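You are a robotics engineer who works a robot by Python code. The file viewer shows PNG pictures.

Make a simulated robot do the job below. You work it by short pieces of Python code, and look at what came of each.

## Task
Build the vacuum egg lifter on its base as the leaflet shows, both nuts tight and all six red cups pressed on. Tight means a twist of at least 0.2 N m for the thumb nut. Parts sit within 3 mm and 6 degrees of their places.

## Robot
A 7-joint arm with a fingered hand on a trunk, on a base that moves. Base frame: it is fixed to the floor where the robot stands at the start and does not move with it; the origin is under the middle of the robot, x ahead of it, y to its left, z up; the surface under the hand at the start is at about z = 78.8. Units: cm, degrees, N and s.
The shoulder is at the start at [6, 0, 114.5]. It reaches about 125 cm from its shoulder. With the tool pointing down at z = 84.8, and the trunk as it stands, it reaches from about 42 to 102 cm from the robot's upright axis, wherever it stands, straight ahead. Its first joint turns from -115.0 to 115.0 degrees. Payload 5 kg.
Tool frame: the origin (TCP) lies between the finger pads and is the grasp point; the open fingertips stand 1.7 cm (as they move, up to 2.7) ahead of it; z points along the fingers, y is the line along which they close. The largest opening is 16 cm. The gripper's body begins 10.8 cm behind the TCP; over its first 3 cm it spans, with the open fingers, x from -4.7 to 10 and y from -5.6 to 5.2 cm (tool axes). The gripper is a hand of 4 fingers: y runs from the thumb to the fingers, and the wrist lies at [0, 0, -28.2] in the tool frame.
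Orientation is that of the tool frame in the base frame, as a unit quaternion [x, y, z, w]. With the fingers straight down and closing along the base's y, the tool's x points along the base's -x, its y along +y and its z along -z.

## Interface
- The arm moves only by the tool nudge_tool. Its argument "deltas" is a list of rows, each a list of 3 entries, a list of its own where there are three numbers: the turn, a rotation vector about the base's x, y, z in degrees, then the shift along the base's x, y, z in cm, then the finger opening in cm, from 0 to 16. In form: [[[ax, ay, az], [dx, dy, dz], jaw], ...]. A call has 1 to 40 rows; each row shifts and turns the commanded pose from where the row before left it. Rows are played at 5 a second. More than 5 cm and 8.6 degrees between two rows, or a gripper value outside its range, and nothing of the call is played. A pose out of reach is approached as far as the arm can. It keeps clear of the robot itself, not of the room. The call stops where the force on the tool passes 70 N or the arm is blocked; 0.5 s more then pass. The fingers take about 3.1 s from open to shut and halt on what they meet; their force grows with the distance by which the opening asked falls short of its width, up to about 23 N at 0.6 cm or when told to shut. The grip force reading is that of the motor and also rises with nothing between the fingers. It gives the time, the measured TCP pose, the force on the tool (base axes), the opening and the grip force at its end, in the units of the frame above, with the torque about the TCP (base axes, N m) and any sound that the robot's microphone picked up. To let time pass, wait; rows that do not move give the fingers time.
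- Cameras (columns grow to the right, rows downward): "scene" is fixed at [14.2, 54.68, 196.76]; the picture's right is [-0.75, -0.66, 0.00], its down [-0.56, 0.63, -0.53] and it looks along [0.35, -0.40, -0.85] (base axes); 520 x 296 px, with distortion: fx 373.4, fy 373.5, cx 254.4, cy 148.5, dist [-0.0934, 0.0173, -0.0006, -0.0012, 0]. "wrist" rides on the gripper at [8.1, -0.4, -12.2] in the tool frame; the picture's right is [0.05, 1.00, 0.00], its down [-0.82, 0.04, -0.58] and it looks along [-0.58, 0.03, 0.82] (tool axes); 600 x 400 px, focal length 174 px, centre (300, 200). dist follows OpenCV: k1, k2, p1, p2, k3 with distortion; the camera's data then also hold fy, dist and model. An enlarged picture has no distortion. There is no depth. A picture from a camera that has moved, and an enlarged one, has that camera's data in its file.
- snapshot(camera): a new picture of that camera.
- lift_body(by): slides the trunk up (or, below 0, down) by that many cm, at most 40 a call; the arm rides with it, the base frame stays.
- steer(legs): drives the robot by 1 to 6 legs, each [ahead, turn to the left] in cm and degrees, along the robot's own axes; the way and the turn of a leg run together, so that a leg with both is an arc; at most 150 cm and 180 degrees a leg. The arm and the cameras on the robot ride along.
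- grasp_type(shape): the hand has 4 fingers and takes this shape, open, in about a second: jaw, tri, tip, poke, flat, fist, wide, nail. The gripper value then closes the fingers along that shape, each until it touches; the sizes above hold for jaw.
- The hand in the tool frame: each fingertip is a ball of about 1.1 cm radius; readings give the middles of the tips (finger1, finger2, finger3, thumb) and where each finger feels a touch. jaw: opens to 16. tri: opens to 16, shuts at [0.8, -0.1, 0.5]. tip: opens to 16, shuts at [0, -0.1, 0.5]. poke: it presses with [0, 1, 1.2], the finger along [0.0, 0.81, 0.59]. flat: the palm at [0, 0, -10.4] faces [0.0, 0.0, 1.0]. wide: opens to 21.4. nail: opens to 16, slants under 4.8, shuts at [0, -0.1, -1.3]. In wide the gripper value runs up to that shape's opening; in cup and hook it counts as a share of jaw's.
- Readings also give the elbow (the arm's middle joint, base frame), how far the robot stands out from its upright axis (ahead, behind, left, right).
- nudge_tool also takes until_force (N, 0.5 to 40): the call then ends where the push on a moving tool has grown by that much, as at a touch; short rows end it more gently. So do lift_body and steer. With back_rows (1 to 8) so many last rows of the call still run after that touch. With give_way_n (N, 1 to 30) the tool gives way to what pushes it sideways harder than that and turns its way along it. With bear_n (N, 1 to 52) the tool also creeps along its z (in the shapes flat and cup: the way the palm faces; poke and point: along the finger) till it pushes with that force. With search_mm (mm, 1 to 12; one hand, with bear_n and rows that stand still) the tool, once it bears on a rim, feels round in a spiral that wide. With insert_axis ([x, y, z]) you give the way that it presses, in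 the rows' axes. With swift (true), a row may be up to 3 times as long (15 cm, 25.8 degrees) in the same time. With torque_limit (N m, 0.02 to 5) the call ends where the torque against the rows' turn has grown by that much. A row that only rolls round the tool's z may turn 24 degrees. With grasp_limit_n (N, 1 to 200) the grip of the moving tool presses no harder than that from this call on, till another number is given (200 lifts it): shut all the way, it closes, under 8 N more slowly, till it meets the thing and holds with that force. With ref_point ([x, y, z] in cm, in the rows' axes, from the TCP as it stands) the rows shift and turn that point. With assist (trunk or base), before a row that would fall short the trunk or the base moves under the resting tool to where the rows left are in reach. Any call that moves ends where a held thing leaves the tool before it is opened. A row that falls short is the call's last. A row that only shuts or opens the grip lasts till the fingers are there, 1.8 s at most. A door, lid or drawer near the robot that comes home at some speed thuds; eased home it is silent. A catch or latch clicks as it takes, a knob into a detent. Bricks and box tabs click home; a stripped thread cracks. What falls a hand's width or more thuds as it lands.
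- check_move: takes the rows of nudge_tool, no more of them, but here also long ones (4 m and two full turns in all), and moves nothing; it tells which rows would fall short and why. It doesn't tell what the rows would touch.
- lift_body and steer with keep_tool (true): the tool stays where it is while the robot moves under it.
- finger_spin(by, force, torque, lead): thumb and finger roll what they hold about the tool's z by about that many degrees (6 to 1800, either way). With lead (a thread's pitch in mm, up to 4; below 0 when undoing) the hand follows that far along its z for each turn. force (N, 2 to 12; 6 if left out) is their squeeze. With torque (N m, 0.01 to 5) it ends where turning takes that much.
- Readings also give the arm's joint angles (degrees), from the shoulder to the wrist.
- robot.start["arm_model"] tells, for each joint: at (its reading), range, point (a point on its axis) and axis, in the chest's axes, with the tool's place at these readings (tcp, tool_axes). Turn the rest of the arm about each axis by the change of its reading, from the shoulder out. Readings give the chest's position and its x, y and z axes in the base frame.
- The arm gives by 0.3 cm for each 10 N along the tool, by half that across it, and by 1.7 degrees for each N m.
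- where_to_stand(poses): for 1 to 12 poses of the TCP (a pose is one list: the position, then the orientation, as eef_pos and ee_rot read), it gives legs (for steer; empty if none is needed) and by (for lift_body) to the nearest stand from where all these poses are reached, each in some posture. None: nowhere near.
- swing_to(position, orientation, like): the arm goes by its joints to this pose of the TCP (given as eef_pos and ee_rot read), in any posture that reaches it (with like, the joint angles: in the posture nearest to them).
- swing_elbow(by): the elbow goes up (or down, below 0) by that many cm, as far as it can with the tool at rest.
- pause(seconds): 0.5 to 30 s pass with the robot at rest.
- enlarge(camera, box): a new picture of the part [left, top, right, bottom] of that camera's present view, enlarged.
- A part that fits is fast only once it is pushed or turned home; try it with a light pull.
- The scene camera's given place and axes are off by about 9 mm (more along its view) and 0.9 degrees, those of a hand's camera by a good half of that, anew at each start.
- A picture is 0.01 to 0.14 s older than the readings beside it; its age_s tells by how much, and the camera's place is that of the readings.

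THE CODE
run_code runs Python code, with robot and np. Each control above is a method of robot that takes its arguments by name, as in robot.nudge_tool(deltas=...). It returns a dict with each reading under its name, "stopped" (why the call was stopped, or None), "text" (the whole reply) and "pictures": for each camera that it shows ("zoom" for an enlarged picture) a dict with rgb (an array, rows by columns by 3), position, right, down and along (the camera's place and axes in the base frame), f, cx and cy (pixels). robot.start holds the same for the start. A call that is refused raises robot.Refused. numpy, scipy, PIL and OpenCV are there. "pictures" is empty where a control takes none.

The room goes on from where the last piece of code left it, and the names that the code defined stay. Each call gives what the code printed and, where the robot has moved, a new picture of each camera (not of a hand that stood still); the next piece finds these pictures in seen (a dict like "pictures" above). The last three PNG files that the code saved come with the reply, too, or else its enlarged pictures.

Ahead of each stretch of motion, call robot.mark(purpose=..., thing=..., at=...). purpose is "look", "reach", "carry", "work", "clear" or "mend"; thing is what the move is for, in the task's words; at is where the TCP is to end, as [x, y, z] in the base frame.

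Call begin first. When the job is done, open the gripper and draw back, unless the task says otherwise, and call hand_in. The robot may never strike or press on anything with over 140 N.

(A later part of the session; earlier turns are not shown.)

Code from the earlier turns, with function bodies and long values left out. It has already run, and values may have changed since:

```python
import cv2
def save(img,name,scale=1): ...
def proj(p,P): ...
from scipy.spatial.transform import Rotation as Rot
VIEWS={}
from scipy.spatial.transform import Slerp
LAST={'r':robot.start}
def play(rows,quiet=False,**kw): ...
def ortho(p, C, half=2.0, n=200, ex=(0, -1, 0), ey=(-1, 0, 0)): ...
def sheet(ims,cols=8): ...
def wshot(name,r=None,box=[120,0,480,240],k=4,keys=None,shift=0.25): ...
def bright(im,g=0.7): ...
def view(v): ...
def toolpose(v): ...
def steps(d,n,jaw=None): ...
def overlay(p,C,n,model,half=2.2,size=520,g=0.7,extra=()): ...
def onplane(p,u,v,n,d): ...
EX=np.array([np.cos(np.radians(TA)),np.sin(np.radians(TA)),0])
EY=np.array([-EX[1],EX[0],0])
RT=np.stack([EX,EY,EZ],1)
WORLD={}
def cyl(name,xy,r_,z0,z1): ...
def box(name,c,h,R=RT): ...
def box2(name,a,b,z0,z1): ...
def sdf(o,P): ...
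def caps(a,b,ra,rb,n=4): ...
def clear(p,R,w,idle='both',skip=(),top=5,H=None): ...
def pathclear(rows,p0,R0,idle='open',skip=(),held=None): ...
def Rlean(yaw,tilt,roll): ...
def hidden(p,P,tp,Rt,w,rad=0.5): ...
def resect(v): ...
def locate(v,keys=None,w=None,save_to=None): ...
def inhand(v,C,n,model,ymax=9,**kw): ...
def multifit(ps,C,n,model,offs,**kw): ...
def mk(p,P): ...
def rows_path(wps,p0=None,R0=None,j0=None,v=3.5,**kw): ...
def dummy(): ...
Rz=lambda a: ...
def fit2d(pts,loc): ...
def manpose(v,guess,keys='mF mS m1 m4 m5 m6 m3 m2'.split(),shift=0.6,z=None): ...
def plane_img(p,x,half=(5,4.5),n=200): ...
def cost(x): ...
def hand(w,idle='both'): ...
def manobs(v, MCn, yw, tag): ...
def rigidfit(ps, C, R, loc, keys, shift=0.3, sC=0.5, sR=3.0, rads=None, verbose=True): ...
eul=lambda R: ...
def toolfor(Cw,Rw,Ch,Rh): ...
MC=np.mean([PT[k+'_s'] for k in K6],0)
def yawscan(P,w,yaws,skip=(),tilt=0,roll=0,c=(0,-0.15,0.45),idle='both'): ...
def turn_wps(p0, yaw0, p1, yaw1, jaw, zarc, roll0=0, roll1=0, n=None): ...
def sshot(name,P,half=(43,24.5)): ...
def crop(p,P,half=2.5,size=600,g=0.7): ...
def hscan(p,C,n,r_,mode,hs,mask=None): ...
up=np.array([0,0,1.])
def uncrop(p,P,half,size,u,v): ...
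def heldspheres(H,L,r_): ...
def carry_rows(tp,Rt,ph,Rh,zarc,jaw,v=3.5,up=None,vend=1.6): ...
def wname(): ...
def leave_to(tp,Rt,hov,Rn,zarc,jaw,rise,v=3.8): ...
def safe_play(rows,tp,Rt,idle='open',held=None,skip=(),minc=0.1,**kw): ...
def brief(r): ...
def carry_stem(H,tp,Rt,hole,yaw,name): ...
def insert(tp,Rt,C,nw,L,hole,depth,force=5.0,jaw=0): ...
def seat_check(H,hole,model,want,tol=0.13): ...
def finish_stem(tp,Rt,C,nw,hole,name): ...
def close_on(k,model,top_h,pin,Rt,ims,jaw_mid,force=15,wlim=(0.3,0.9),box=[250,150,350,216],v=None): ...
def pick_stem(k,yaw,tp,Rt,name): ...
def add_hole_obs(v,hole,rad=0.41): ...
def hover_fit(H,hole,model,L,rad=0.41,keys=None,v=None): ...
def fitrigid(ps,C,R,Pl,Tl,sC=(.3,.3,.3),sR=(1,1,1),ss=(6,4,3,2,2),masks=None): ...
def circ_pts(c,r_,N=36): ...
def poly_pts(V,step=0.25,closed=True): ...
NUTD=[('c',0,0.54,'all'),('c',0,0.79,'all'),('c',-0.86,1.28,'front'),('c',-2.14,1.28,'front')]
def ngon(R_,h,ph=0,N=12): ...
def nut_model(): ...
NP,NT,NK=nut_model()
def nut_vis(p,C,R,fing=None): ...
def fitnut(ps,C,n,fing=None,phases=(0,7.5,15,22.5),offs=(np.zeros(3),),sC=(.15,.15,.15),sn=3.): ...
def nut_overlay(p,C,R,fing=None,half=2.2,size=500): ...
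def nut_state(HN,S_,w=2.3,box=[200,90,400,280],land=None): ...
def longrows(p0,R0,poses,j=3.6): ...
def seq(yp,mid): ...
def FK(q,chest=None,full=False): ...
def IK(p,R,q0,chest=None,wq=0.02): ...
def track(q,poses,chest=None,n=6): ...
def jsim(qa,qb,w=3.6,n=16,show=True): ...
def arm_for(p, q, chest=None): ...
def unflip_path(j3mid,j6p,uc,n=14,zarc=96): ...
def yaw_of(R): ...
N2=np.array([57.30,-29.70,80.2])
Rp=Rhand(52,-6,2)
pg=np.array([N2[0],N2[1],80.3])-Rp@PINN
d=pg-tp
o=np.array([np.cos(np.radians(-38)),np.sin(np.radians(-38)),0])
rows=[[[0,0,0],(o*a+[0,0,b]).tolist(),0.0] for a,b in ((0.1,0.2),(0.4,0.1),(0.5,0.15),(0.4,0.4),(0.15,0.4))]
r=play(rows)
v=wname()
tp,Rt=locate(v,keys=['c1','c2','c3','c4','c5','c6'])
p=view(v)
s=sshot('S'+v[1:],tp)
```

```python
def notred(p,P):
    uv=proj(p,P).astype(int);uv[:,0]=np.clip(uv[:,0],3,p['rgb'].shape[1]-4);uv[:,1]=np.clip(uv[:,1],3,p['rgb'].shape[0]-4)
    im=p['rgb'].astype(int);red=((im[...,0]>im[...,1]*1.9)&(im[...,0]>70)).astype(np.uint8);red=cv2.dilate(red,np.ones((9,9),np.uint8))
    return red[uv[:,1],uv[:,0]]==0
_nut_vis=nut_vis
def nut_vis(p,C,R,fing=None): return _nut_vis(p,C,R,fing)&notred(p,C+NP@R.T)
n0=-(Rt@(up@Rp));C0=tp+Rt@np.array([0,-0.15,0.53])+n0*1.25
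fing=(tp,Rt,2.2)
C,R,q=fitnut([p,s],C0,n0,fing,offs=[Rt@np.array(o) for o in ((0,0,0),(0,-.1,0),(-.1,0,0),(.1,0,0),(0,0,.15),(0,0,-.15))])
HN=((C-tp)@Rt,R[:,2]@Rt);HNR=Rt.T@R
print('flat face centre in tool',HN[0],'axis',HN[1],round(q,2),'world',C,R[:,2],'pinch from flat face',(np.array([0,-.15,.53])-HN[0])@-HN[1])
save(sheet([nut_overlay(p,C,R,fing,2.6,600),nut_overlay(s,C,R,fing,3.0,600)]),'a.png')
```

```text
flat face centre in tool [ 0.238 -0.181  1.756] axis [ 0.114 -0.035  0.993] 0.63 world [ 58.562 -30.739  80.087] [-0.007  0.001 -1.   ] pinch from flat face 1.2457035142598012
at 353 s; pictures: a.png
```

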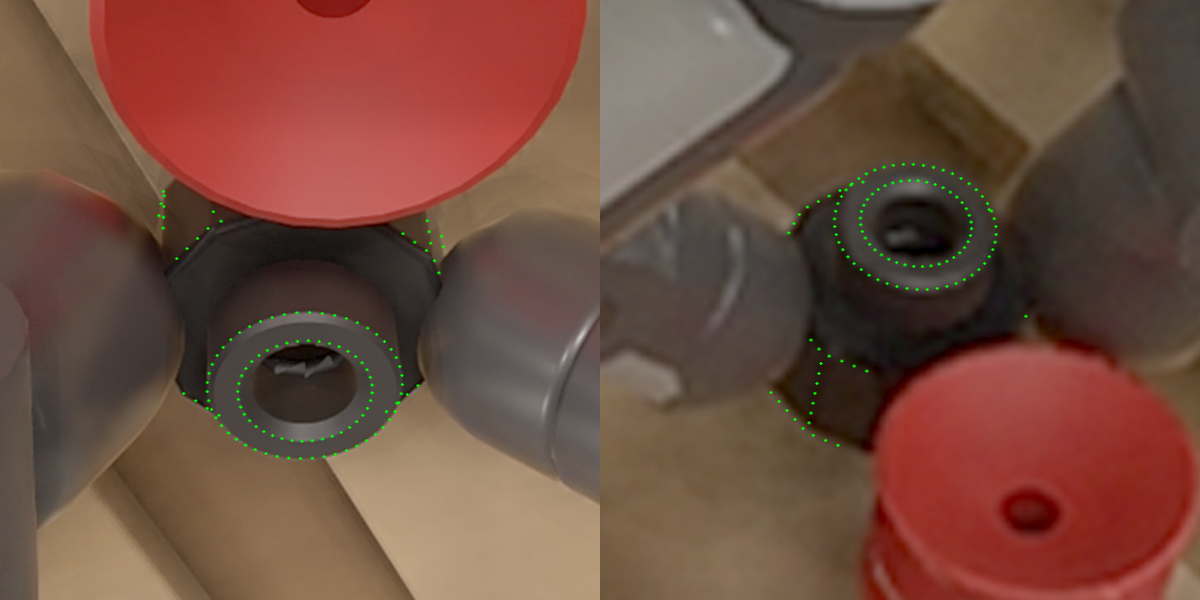

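```python
WORLD.pop('nut2',None);WORLD.pop('nut2n',None)
print({k:WORLD[k] for k in ('oknob','o1','o3','g2')})
BODY=HN[0]-HN[1]*0.7
def heldnut(HN): return (2.1,[list(HN[0]-HN[1]*0.7)+[1.3],list(HN[0]-HN[1]*1.5)+[0.8]])
E=MC+(-12.2)*EY-0.5*EX;E[2]=85.53+1.27
for tl in (74,78,81,83.5):
    Rs=Rlean(-10.1,tl,0)@Rot.from_euler('x',-2,degrees=True).as_matrix()
    pos=E-Rs@BODY
    print(tl,np.round(pos,2),'axis',Rs@HN[1],'facet normals',np.round(np.degrees(np.arctan2((Rs@HNR[:,0])[2],(Rs@HNR[:,0])@EX))%30,1),clear(pos,Rs,2.1,'both',top=7))
```

```text
{'oknob': ('cyl', array([ 51.778, -47.117]), 1.5, 78.8, 82.2), 'o1': ('cyl', array([ 65.692, -40.038]), 2.3, 78.8, 80.5), 'o3': ('cyl', array([ 64.113, -48.901]), 2.3, 78.8, 80.5), 'g2': ('cyl', array([ 46.198, -42.647]), 1.15, 78.8, 82.1)}
74 [ 56.77 -10.8   86.94] axis [ 0.172  0.971 -0.164] facet normals 6.9 [(-0.04, 'thumbtip', 'man'), (0.19, 'fingertip', 'man'), (0.94, 'thumbtip', 'plate'), (0.98, 'finger', 'man'), (0.99, 'thumb', 'man'), (1.44, 'fingertip', 'plate'), (2.15, 'fingertip', 'bossB')]
78 [ 56.77 -10.81  86.87] axis [ 0.174  0.98  -0.095] facet normals 6.6 [(-0.08, 'thumbtip', 'man'), (0.15, 'fingertip', 'man'), (0.83, 'finger', 'man'), (0.86, 'thumb', 'man'), (0.97, 'thumbtip', 'plate'), (1.25, 'palm', 'c5'), (1.34, 'palm', 'c2')]
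81 [ 56.77 -10.81  86.81] axis [ 0.175  0.984 -0.043] facet normals 6.5 [(-0.11, 'thumbtip', 'man'), (0.12, 'fingertip', 'man'), (0.56, 'palm', 'c5'), (0.64, 'palm', 'c2'), (0.72, 'finger', 'man'), (0.75, 'thumb', 'man'), (0.76, 'idle3', 'c2')]
83.5 [ 56.77 -10.81  86.76] axis [0.175 0.985 0.001] facet normals 6.5 [(-0.14, 'thumbtip', 'man'), (-0.02, 'palm', 'c5'), (0.05, 'palm', 'c2'), (0.09, 'fingertip', 'man'), (0.25, 'idle3', 'c2'), (0.49, 'palm', 'c6'), (0.63, 'finger', 'man')]
at 353 s; pictures: none, as the robot has not moved
```

```python
E=MC+(-12.2)*EY-0.3*EX;E[2]=85.53+1.33
Rs=Rlean(-10.1,78,0)@Rot.from_euler('x',-2,degrees=True).as_matrix();ps=E-Rs@BODY
sl_=Slerp([0,1],Rot.from_matrix([Rt,Rs]));hov=ps+[0,0,1.1]
W_=[(tp+[0.15,-0.1,3.2],Rt,0.0,1.6),(tp+[0,1.5,6.3],sl_(0.12).as_matrix(),0.0,2.5),(np.array([57.6,-20.5,90.8]),sl_(0.55).as_matrix(),0.0),(ps+[0,-1.0,3.2],sl_(0.96).as_matrix(),0.0),(hov,Rs,0.0,1.2)]
rows=rows_path(W_,p0=tp,R0=Rt,v=3.0,round_=0.25)
robot.mark(purpose='carry',thing='second thumb nut, laid on its side to turn it over',at=ps.round(1).tolist())
r=safe_play(rows,tp,Rt,'both',held=heldnut(HN),minc=0.25);brief(r);print(r['joint angles'],r['fingertips'])
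v=wname();p=wshot(v,box=[200,90,400,280],k=6);tp,Rt=toolpose(v);s=sshot('S'+v[1:],tp)
C,R,q=fitnut([p,s],tp+Rt@HN[0],Rt@HN[1],(tp,Rt,2.2),offs=[Rt@np.array(o) for o in ((0,0,0),(0,-.1,0),(-.1,0,0),(.1,0,0))])
print((C-tp)@Rt,R[:,2]@Rt,q,'tcp-hov',tp-hov)
save(sheet([nut_overlay(p,C,R,(tp,Rt,2.2),4,700),nut_overlay(s,C,R,(tp,Rt,2.2),5,700)]),'a.png')
```

```text
19 [(0.89, ('held', 'plate'), 18), (1.07, ('held', 'c3'), 0), (1.08, ('thumbtip', 'man'), 18)] every row is in reach
{'t': 357.3, 'eef_pos': [56.96, -10.83, 88.08], 'wrist_force': [-0.5, 0.3, -0.1], 'width': 1.96, 'gripper_force': 5.5, 'touch': [None, [0.03, 0.97, 0.58], None, [0.0, -1.36, 0.55]]}
[65.7, 64.2, 31.3, 109.7, 39.9, 64.6, -63.0] [[2.95, 9.58, 0.38], [-0.03, 1.92, 0.55], [-3.0, 9.67, 0.44], [0.01, -2.42, 0.42]]
[ 0.198 -0.204  1.795] [ 0.107 -0.036  0.994] 0.7 tcp-hov [0.029 0.034 0.028]
at 357 s; pictures: scene, wrist, a.png
```

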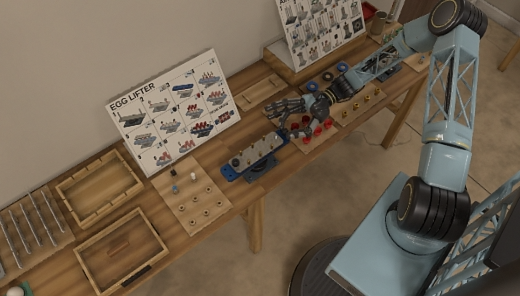

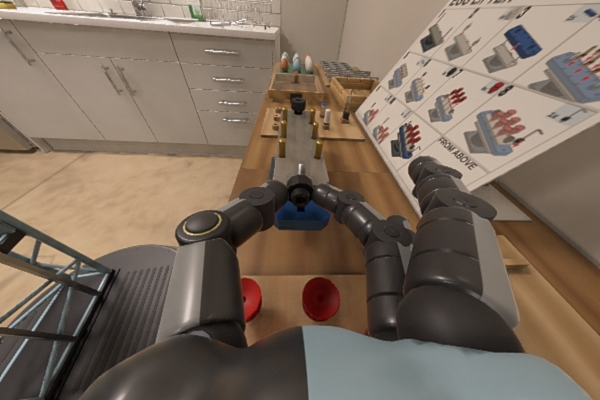

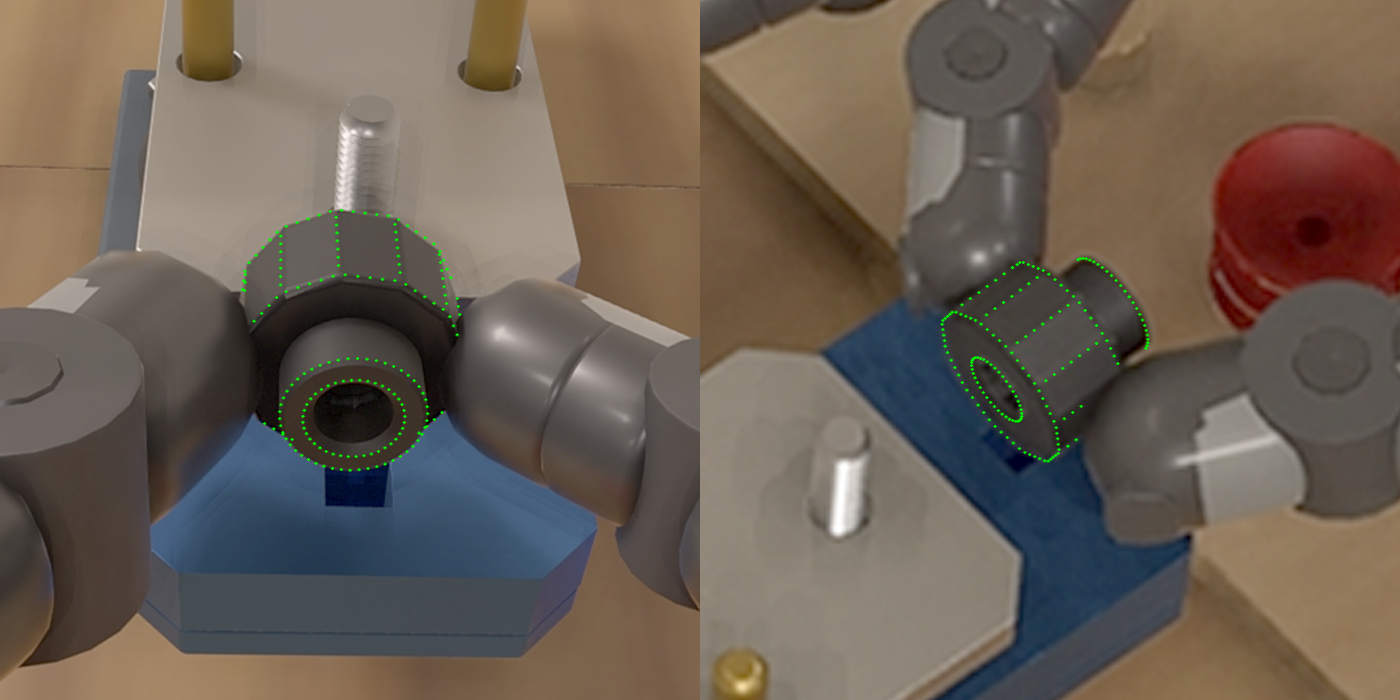

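```python
HN=((C-tp)@Rt,R[:,2]@Rt)
r=play(steps([0,0,-0.7],2,0.0)+steps([0,0,-0.75],5,0.0),quiet=True,until_force=1.6);brief(r)
print('below plan',r['eef_pos'][2]-ps[2])
if abs(r['eef_pos'][2]-ps[2])<0.35:
    r=play([[[0,0,0],[0,0,0.03],2.5],[[0,0,0],[0,0,0.05],2.9],[[0,0,0],[0,0,0.1],3.2]],quiet=True);brief(r);print(r['fingertips'])
v=wname();p=wshot(v,box=[200,90,400,280],k=6);tp,Rt=toolpose(v);s=sshot('S'+v[1:],tp)
C0=E+0.7*EY;C0[2]=86.79
C,R,q=fitnut([p,s],C0,EY,(tp,Rt,3.1),offs=[np.array(o) for o in ((0,0,0),(-.2,0,0),(.2,0,0),(0,.15,0),(0,-.15,0))])
print('flat face',(C-MC)@RT,R[:,2]@RT,q)
save(sheet([nut_overlay(p,C,R,(tp,Rt,3.1),4,700),nut_overlay(s,C,R,(tp,Rt,3.1),5,700)]),'a.png')
```

```text
STOPPED: stopped in row 7: the force on the tool changed by as much as was asked; the commanded pose now lies on the row's line, as far along as the tool got
{'t': 359.2, 'eef_pos': [56.81, -10.9, 86.83], 'wrist_force': [-0.9, -1.2, 0.1], 'width': 1.34, 'gripper_force': 5.4, 'touch': [None, [0.07, 0.46, 0.9], None, [0.07, -1.0, 0.91]], 'stopped': "stopped in row 7: the force on the tool changed by as much as was asked; the commanded pose now lies on the row's line, as far along as the tool got"}
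below plan -0.09715291726431019
{'t': 361.9, 'eef_pos': [56.74, -10.72, 87.2], 'wrist_force': [-0.3, -0.4, -0.4], 'width': 3.22, 'gripper_force': 0.0}
[[3.07, 12.31, -1.23], [0.08, 2.71, 0.54], [-2.98, 12.41, -1.41], [0.02, -2.75, 0.39]]
flat face [ -0.384 -11.29    1.13 ] [-0.023  0.999 -0.043] 0.49507389162561577
at 362 s; pictures: scene, wrist, a.png
```

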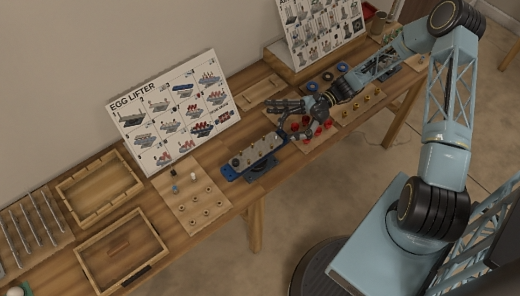

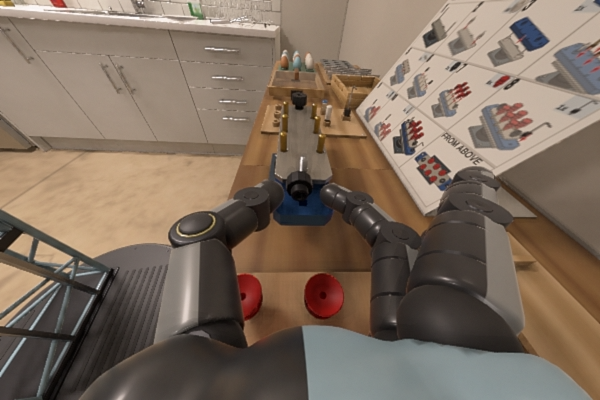

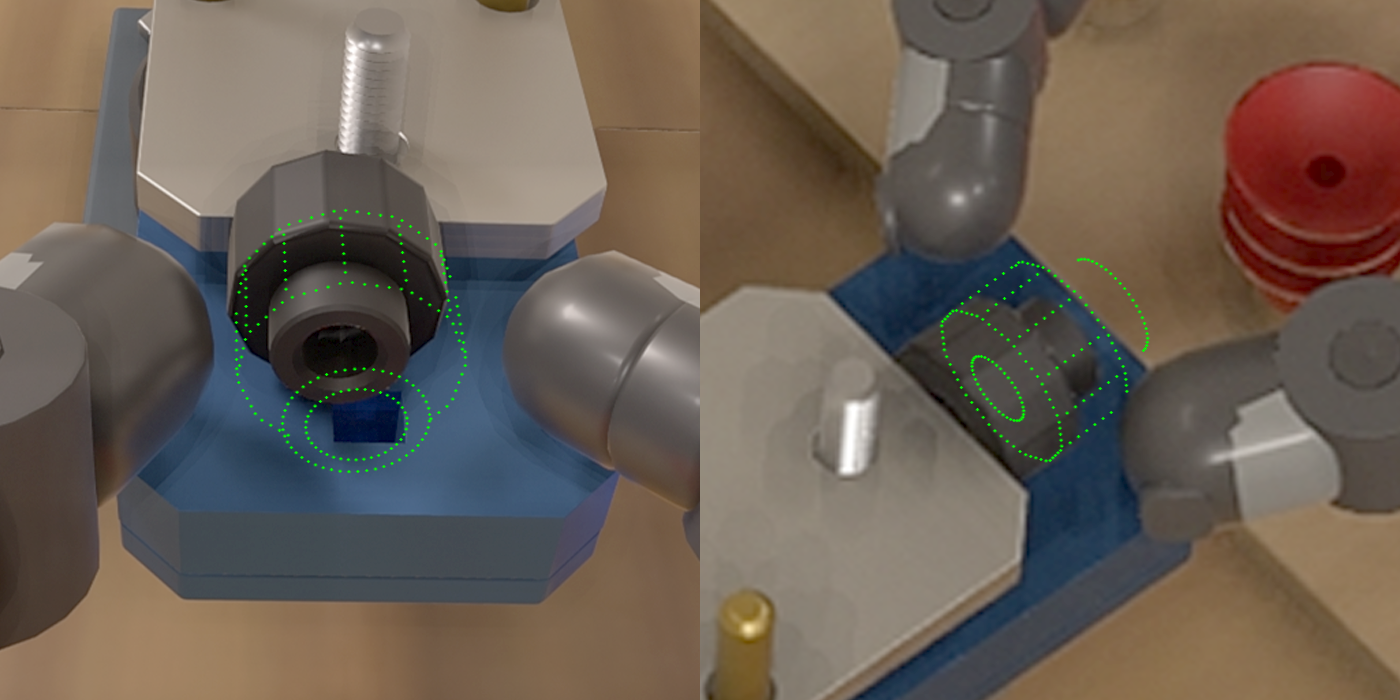

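```python
def occl_plate(p,P):
    # points not hidden by the plate
    ok=np.ones(len(P),bool)
    for i,Q in enumerate(P):
        L=Q+(p['position']-Q)/np.linalg.norm(p['position']-Q)*np.linspace(0.1,4,30)[:,None]
        ok[i]=(sdf(WORLD['plate'],L)>0.02).all()
    return ok
def nut_vis(p,C,R,fing=None): return _nut_vis(p,C,R,fing)&notred(p,C+NP@R.T)&occl_plate(p,C+NP@R.T)
C0=MC-10.35*EY-0.4*EX;C0[2]=86.79
C,R,q=fitnut([p,s],C0,EY,(tp,Rt,3.1),offs=[np.array(o) for o in ((0,0,0),(-.15,0,0),(.15,0,0),(0,.15,0),(0,-.15,0))])
print('flat face',(C-MC)@RT,R[:,2]@RT,q,'vertex phase',np.degrees(np.arctan2(R[2,0],R[:,0]@EX))%30)
CS,RS=C.copy(),R.copy()
im=bright(ortho(p,np.r_[(MC-12.0*EY)[:2],85.53],3.2,640,ex=EX,ey=-EY),0.6).copy()
for k in range(-3,4): cv2.line(im,(320+100*k,0),(320+100*k,12),(0,255,0));cv2.line(im,(0,320+100*k),(12,320+100*k),(0,255,0))
save(sheet([nut_overlay(p,C,R,(tp,Rt,3.1),3,640),nut_overlay(s,C,R,(tp,Rt,3.1),4,640),im]),'a.png')
```

```text
flat face [ -0.498 -10.276   1.226] [-0.008  1.     0.001] 0.6592797783933518 vertex phase 6.347321573909426
at 362 s; pictures: a.png
```

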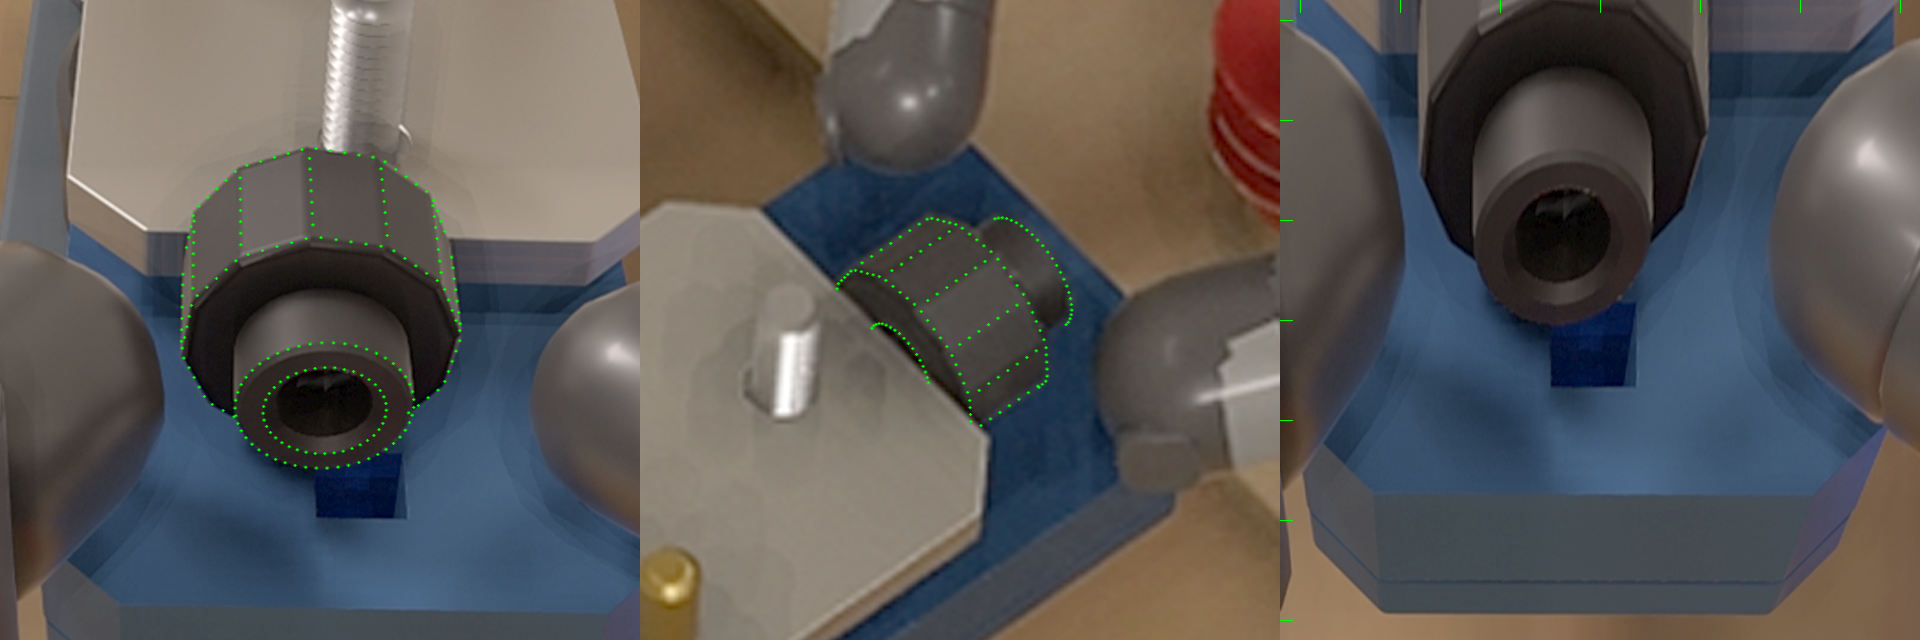

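```python
PIN2=np.array([0,-0.12,0.5])
Rq=Rlean(-10.1,-15,0)@Rot.from_euler('x',-2,degrees=True).as_matrix()
G=CS-1.08*EY;G[2]=86.95      # pinch point on the body
pq=G-Rq@PIN2
print(clear(pq,Rq,3.3,'open',top=5),clear(pq,Rq,2.1,'both',top=5))
g0=tp+Rt@PIN2;print((g0-MC)@RT,(G-MC)@RT)
sl_=Slerp([0,1],Rot.from_matrix([Rt,Rq]));W_=[]
for u,dv,dz in ((0.25,0.1,0.45),(0.5,0.35,0.7),(0.75,0.7,0.8),(1.0,1.0,0.7)):
    R_=sl_(u).as_matrix();g=g0+(G-g0)*dv;g[2]=G[2]+dz;W_.append((g-R_@PIN2,R_,3.3))
rows=rows_path(W_,p0=tp,R0=Rt,v=2.0,w=8.0)
cyl('nut2',CS-0.7*EY,0.7,85.6,88.05)
robot.mark(purpose='reach',thing='second thumb nut, for the second quarter turn',at=pq.round(1).tolist())
r=safe_play(rows,tp,Rt,'open',minc=0.05);brief(r);print(r['joint angles'])
v=wname();p=wshot(v,box=[200,60,400,280],k=6);tp,Rt=toolpose(v);s=sshot('S'+v[1:],tp)
C,R,q=fitnut([p,s],CS,RS[:,2],(tp,Rt,3.2),offs=[np.array(o) for o in ((0,0,0),(-.15,0,0),(.15,0,0),(0,.15,0),(0,-.15,0))])
print('flat face',(C-MC)@RT,R[:,2]@RT,q,'pinch',(tp+Rt@PIN2-MC)@RT)
save(sheet([nut_overlay(p,C,R,(tp,Rt,3.2),4,700),nut_overlay(s,C,R,(tp,Rt,3.2),5,700)]),'a.png')
```

```text
[(-0.22, 'thumbtip', 'plate'), (-0.04, 'fingertip', 'plate'), (-0.03, 'thumbtip', 'man'), (0.39, 'fingertip', 'man'), (1.2, 'fingertip', 'bossB')] [(-0.25, 'thumbtip', 'plate'), (-0.14, 'thumbtip', 'man'), (-0.04, 'fingertip', 'plate'), (0.37, 'fingertip', 'man'), (0.89, 'fingertip', 'bossB')]
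[ -0.45  -12.735   1.656] [ -0.498 -11.356   1.426]
14 [(0.02, ('thumbtip', 'plate'), 13), (0.24, ('fingertip', 'plate'), 13), (0.34, ('thumbtip', 'man'), 0)] every row is in reach
Traceback (most recent call last):
  File "code120", line 13, in <module>
    r=safe_play(rows,tp,Rt,'open',minc=0.05);brief(r);print(r['joint angles'])
  File "code77", line 13, in safe_play
    if not t.startswith('every') or (pc and pc[0][0]<minc): raise RuntimeError('path not clear')
                                                            ^^^^^^^^^^^^^^^^^^^^^^^^^^^^^^^^^^^^
RuntimeError: path not clear
at 362 s; pictures: scene, wrist
```

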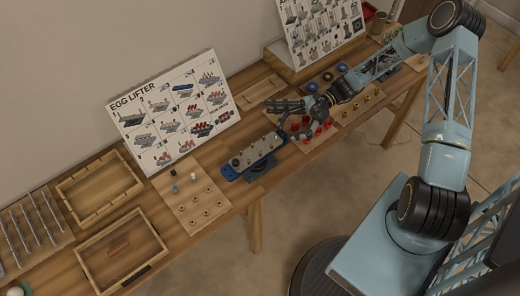

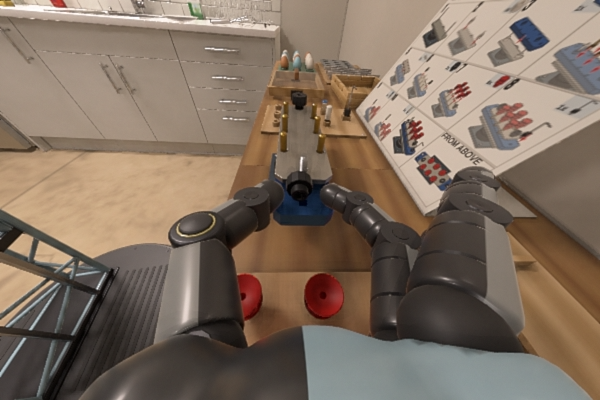

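```python
W_[-1]=(W_[-1][0]+[0,0,0.15],W_[-1][1],3.3)
rows=rows_path(W_,p0=tp,R0=Rt,v=2.0,w=8.0)
r=safe_play(rows,tp,Rt,'open',minc=0.05);brief(r);print(r['joint angles'])
v=wname();p=wshot(v,box=[200,60,400,280],k=6);tp,Rt=toolpose(v);s=sshot('S'+v[1:],tp)
C,R,q=fitnut([p,s],CS,RS[:,2],(tp,Rt,3.2),offs=[np.array(o) for o in ((0,0,0),(-.15,0,0),(.15,0,0),(0,.15,0),(0,-.15,0))])
print('flat face',(C-MC)@RT,R[:,2]@RT,q,'pinch',(tp+Rt@PIN2-MC)@RT)
save(sheet([nut_overlay(p,C,R,(tp,Rt,3.2),4,700),nut_overlay(s,C,R,(tp,Rt,3.2),5,700)]),'a.png')
```

```text
14 [(0.11, ('thumbtip', 'plate'), 13), (0.34, ('fingertip', 'plate'), 13), (0.34, ('thumbtip', 'man'), 0)] every row is in reach
{'t': 365.8, 'eef_pos': [57.15, -8.84, 88.09], 'wrist_force': [-0.2, 0.0, 0.4], 'width': 3.29, 'gripper_force': 0.1}
[-9.2, 31.0, -12.7, 126.0, -20.4, 25.1, 27.0]
flat face [ -0.426 -10.265   1.261] [-0.018  1.     0.015] 0.5641025641025641 pinch [ -0.433 -11.371   2.143]
at 366 s; pictures: scene, wrist, a.png
```

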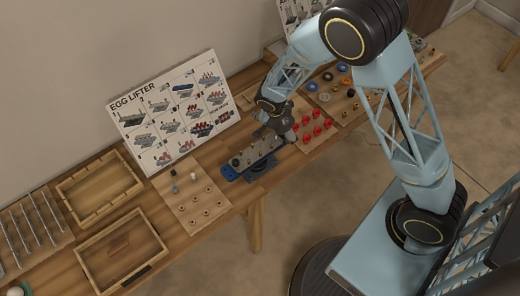

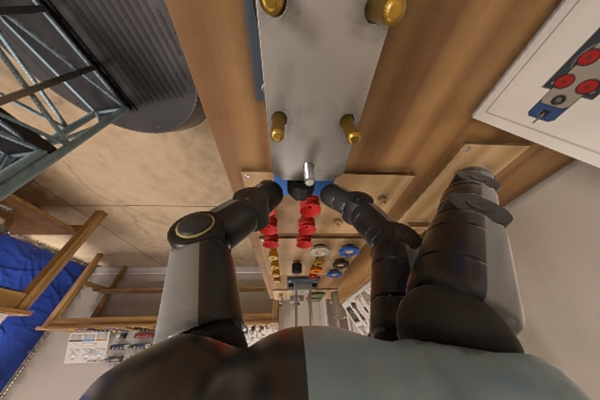

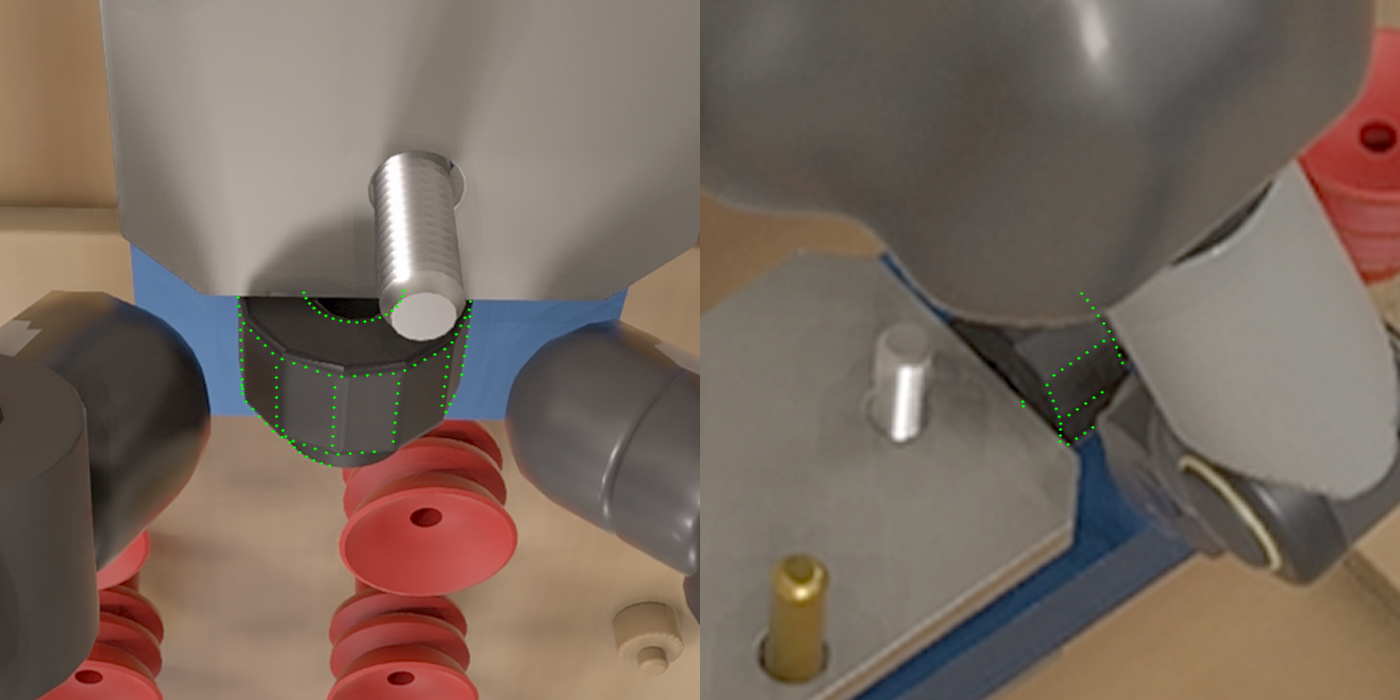

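```python
g=tp+Rt@PIN2;dz=G[2]-g[2]
r=play(steps([0,0,dz],4,3.3),quiet=True,until_force=1.6);brief(r)
v=wname();p=wshot(v,box=[250,130,350,220],k=6);tp,Rt=toolpose(v);print('pinch',(tp+Rt@PIN2-MC)@RT)
if (tp+Rt@PIN2)[2]<G[2]+0.15:
    r=play([[[0,0,0],[0,0,0],0.0]],quiet=True,grasp_limit_n=8);brief(r);print(r['fingertips'])
v=wname();p=wshot(v,box=[200,60,400,280],k=6);tp,Rt=toolpose(v);s=sshot('S'+v[1:],tp)
C,R,q=fitnut([p,s],CS,RS[:,2],(tp,Rt,2.2),offs=[np.array(o) for o in ((0,0,0),(-.15,0,0),(.15,0,0),(0,.15,0),(0,-.15,0))])
print('flat face',(C-MC)@RT,R[:,2]@RT,q,'pinch',(tp+Rt@PIN2-MC)@RT)
for t_ in r.get('touch') or []:
    if t_: w_=tp+Rt@np.array(t_);print('touch',(w_-MC)@RT,'from flat face',(C-w_)@R[:,2])
save(sheet([nut_overlay(p,C,R,(tp,Rt,2.2),4,700),nut_overlay(s,C,R,(tp,Rt,2.2),5,700)]),'a.png')
```

```text
{'t': 367.1, 'eef_pos': [57.24, -8.75, 87.45], 'wrist_force': [0.3, 0.3, 1.5], 'width': 3.31, 'gripper_force': 0.2}
pinch [ -0.394 -11.347   1.378]
{'t': 368.2, 'eef_pos': [57.14, -8.71, 87.48], 'wrist_force': [0.2, -0.1, 4.7], 'mean force': [-0.16, 0.13, 1.66], 'width': 1.89, 'gripper_force': 0.0}
[[3.0, 12.17, -1.12], [-0.06, 1.61, 0.75], [-2.98, 12.41, -1.41], [0.0, -2.69, 0.34]]
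flat face [ -0.493 -10.419   1.2  ] [-0.004  0.999  0.034] 0.5757575757575758 pinch [ -0.394 -11.321   1.471]
at 369 s; pictures: scene, wrist, a.png
```

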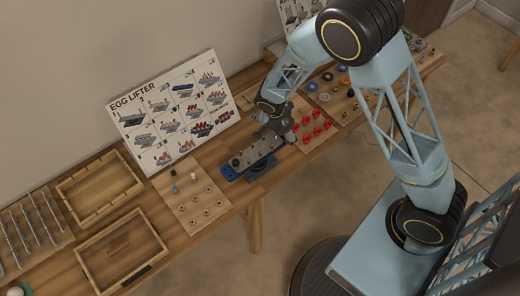

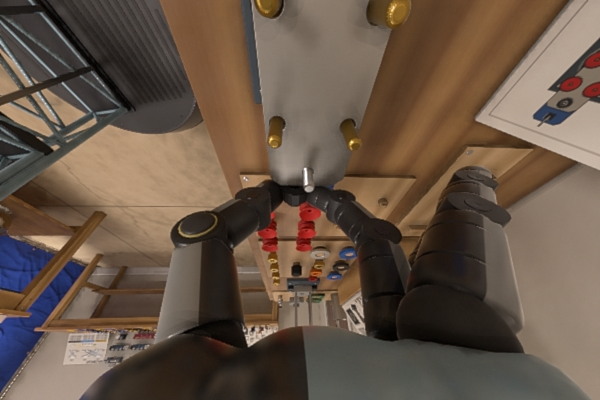

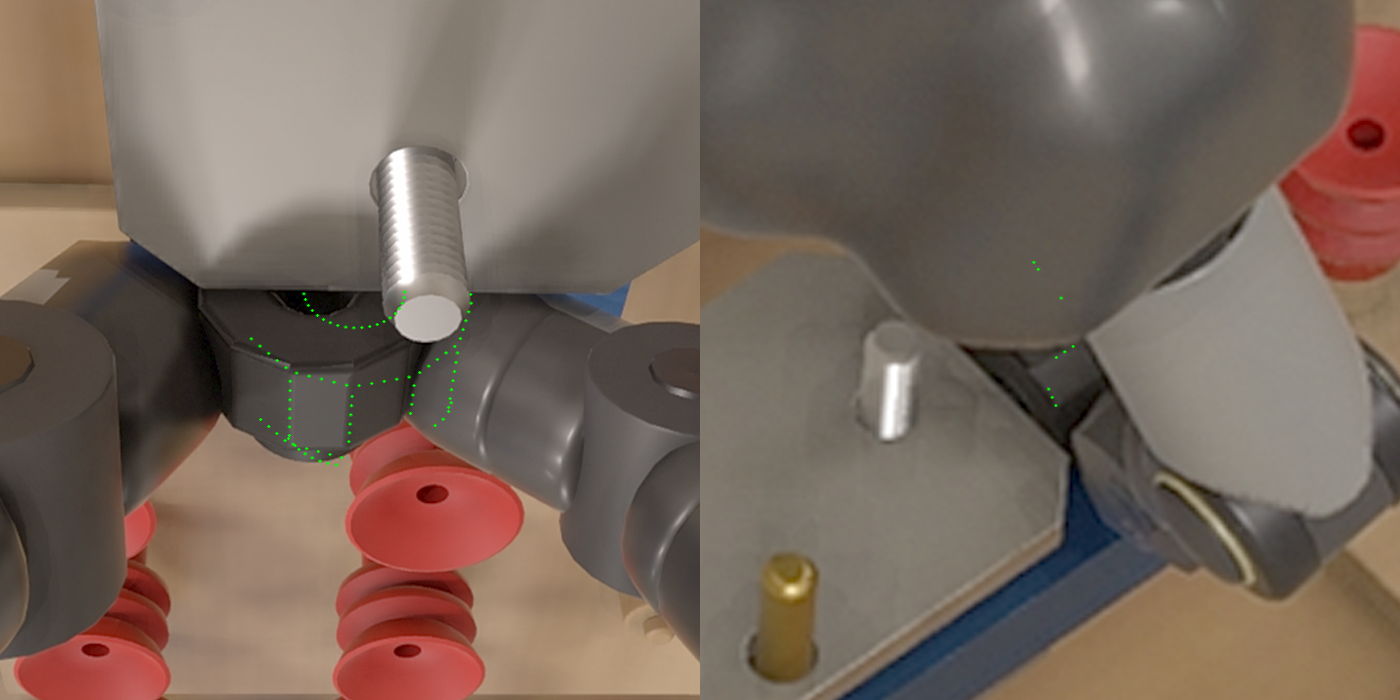

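```python
robot.mark(purpose='carry',thing='second thumb nut',at=[57.97,-6.47,89.3])
r=play([[[0,0,0],(-EY*a+[0,0,b]).tolist(),0.0] for a,b in ((0.1,0.12),(0.35,0.05),(0.35,0),(0.1,0),(0,0))],quiet=True);brief(r);print(r['fingertips'])
v=wname();p=wshot(v,box=[200,60,400,280],k=6);tp,Rt=toolpose(v);s=sshot('S'+v[1:],tp)
C0=tp+Rt@PIN2+1.05*EY-[0,0,.15]
C,R,q=fitnut([p,s],C0,EY,(tp,Rt,2.2),offs=[np.array(o) for o in ((0,0,0),(-.2,0,0),(.2,0,0),(0,.2,0),(0,-.2,0),(0,0,-.2))],sn=6)
print('flat face',(C-MC)@RT,R[:,2]@RT,q,'pinch',(tp+Rt@PIN2-MC)@RT)
for t_ in r.get('touch') or []:
    if t_: w_=tp+Rt@np.array(t_);print('touch',(w_-MC)@RT,'from flat face',(C-w_)@R[:,2])
save(sheet([nut_overlay(p,C,R,(tp,Rt,2.2),4,700),nut_overlay(s,C,R,(tp,Rt,2.2),5,700)]),'a.png')
```

```text
{'t': 369.9, 'eef_pos': [57.05, -9.64, 87.49], 'wrist_force': [-0.2, 0.7, 0.1], 'width': 1.29, 'gripper_force': 3.6, 'touch': [None, [-0.01, 0.51, 0.56], None, [0.02, -1.96, 0.36]]}
[[3.0, 11.02, -0.33], [-0.01, 0.99, 0.66], [-2.97, 10.95, -0.47], [-0.04, -2.62, 0.42]]
flat face [ -0.265 -11.533   1.231] [-0.015  1.    -0.023] 0.546583850931677 pinch [ -0.345 -12.27    1.483]
touch [  0.287 -12.292   1.45 ] from flat face 0.7716156382612395
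touch [ -2.189 -12.225   1.546] from flat face 0.6697738569841901
at 370 s; pictures: scene, wrist, a.png
```

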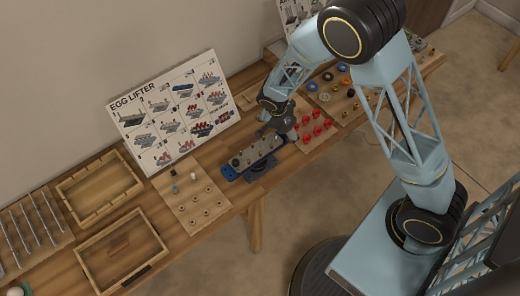

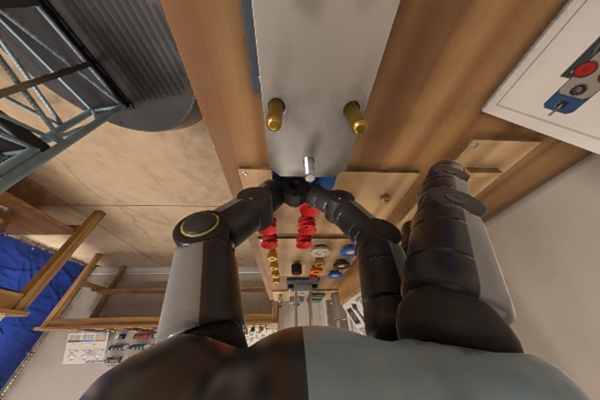

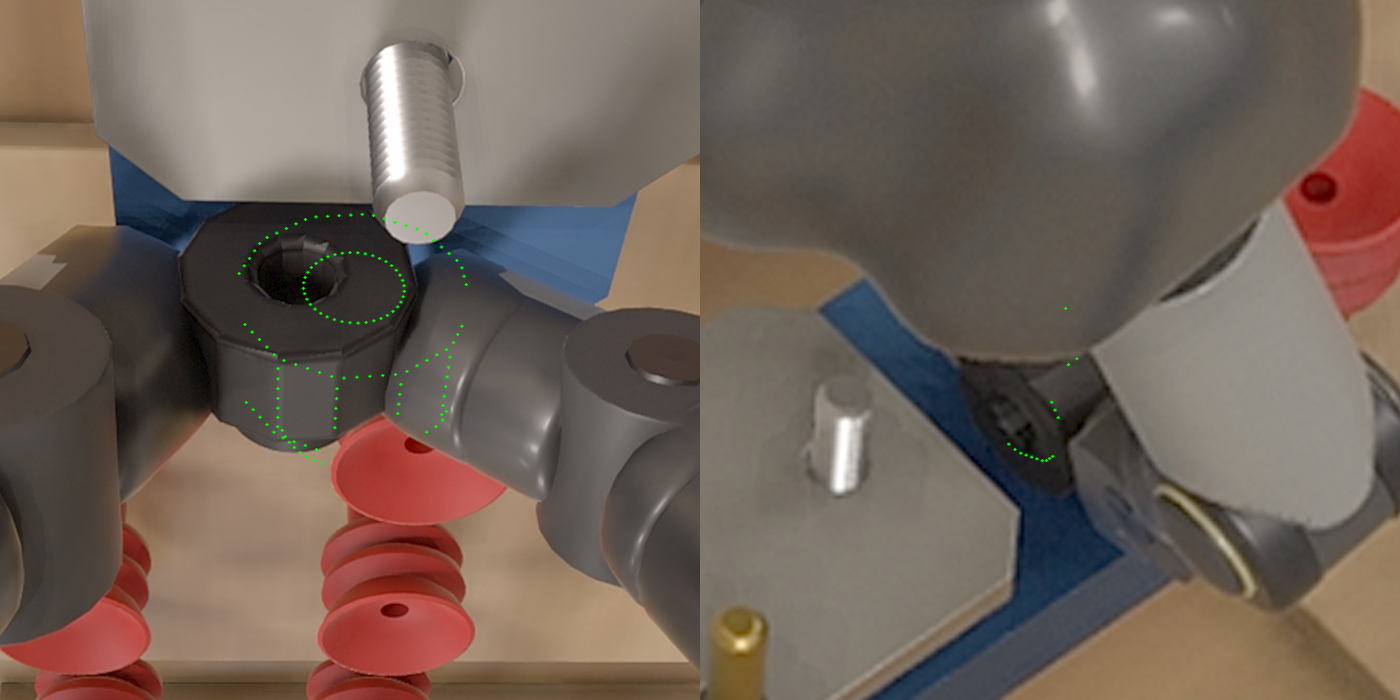

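```python
C0=tp+Rt@np.array([0,-0.73,0.46])+1.05*EY-[0,0,.1]
C,R,q=fitnut([p],C0,EY,(tp,Rt,1.4),offs=[np.array(o) for o in ((0,0,0),(-.2,0,0),(.2,0,0),(0,.2,0),(0,-.2,0),(0,0,-.2))],sn=6)
print('flat face',(C-MC)@RT,R[:,2]@RT,q)
for t_ in r.get('touch') or []:
    if t_: w_=tp+Rt@np.array(t_);print('touch',(w_-MC)@RT,'from flat face',(C-w_)@R[:,2])
ims=[crop(p,C,1.7,520,g=0.4),nut_overlay(p,C,R,(tp,Rt,1.4),2.4,520)]
for k in ('W69','W70','W72','W74'):
    t_,R_=toolpose(k);ims.append(crop(view(k),t_+R_@np.array([0,-.1,-.2]),2.2,520,g=0.4))
save(sheet(ims,3),'a.png')
```

```text
flat face [ -0.91  -11.214   1.312] [-0.004  1.     0.007] 0.5862068965517241
touch [  0.287 -12.292   1.45 ] from flat face 1.0812854309412154
touch [ -2.189 -12.225   1.546] from flat face 1.0037873866464204
at 370 s; pictures: a.png
```

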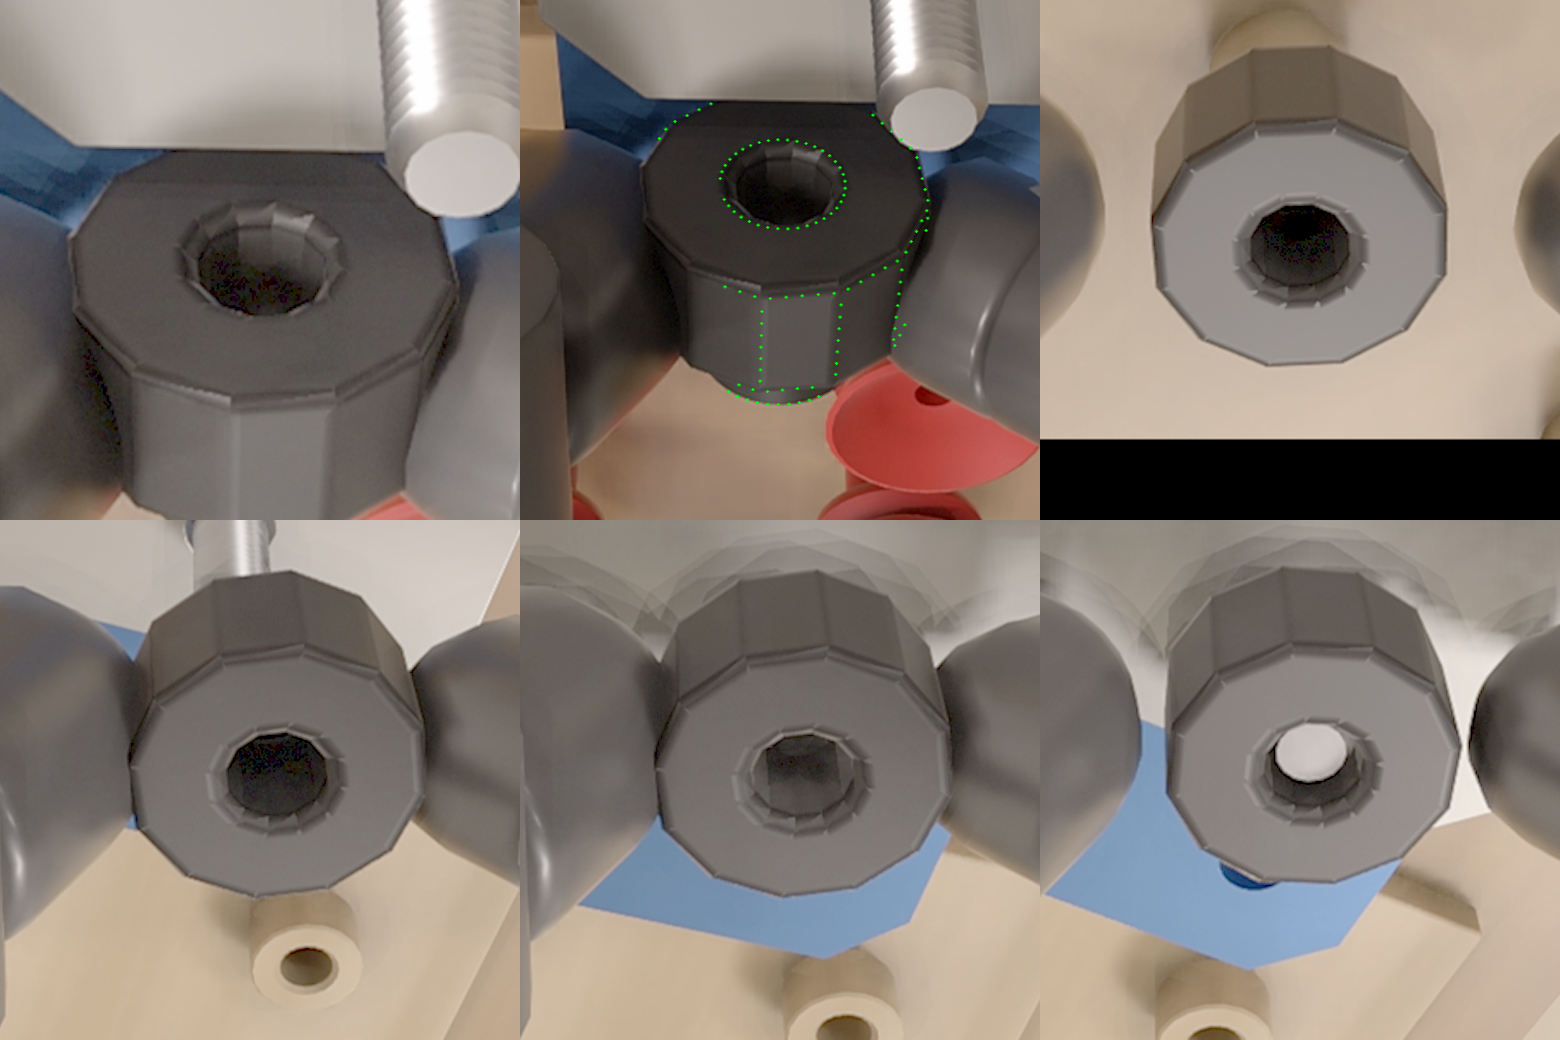

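```python
r2=robot.snapshot(camera='wrist');print(r2['text'])
r2=robot.pause(seconds=0.5);print(r2['text'])
```

```text
taken
t: 370.4
eef_pos: [57.05, -9.64, 87.48]
ee_rot: [0.76, 0.637, -0.088, 0.097]
wrist_force: [0.0, 0.4, -0.5]
mean force: [-0.22, 0.22, 0.01]
torque: [0.01, -0.03, 0.01]
width: 1.29
gripper_force: 3.4
shape: tip
fingertips: [[2.97, 10.87, -0.18], [-0.01, 0.99, 0.66], [-2.99, 10.79, -0.2], [-0.04, -2.62, 0.42]]
touch: [-, [0.05, 0.56, 0.6], -, [-0.05, -1.86, 0.41]]
joint angles: [-8.3, 31.7, -12.9, 126.0, -20.6, 24.2, 26.3]
elbow: [35.88, 2.99, 155.5]
trunk travel left (down, up): [-50.4, 48.6]
robot x, y, heading: [-0.09, 0.06, 0.2]
stands out: [70.0, 31.0, 35.0, 35.0]
chest position: [0.02, -0.03, 114.88]
chest axes: [[1.0, 0.0, -0.0001], [0.0, 1.0, -0.0001], [0.0001, 0.0001, 1.0]]
at 370 s; pictures: scene, wrist
```

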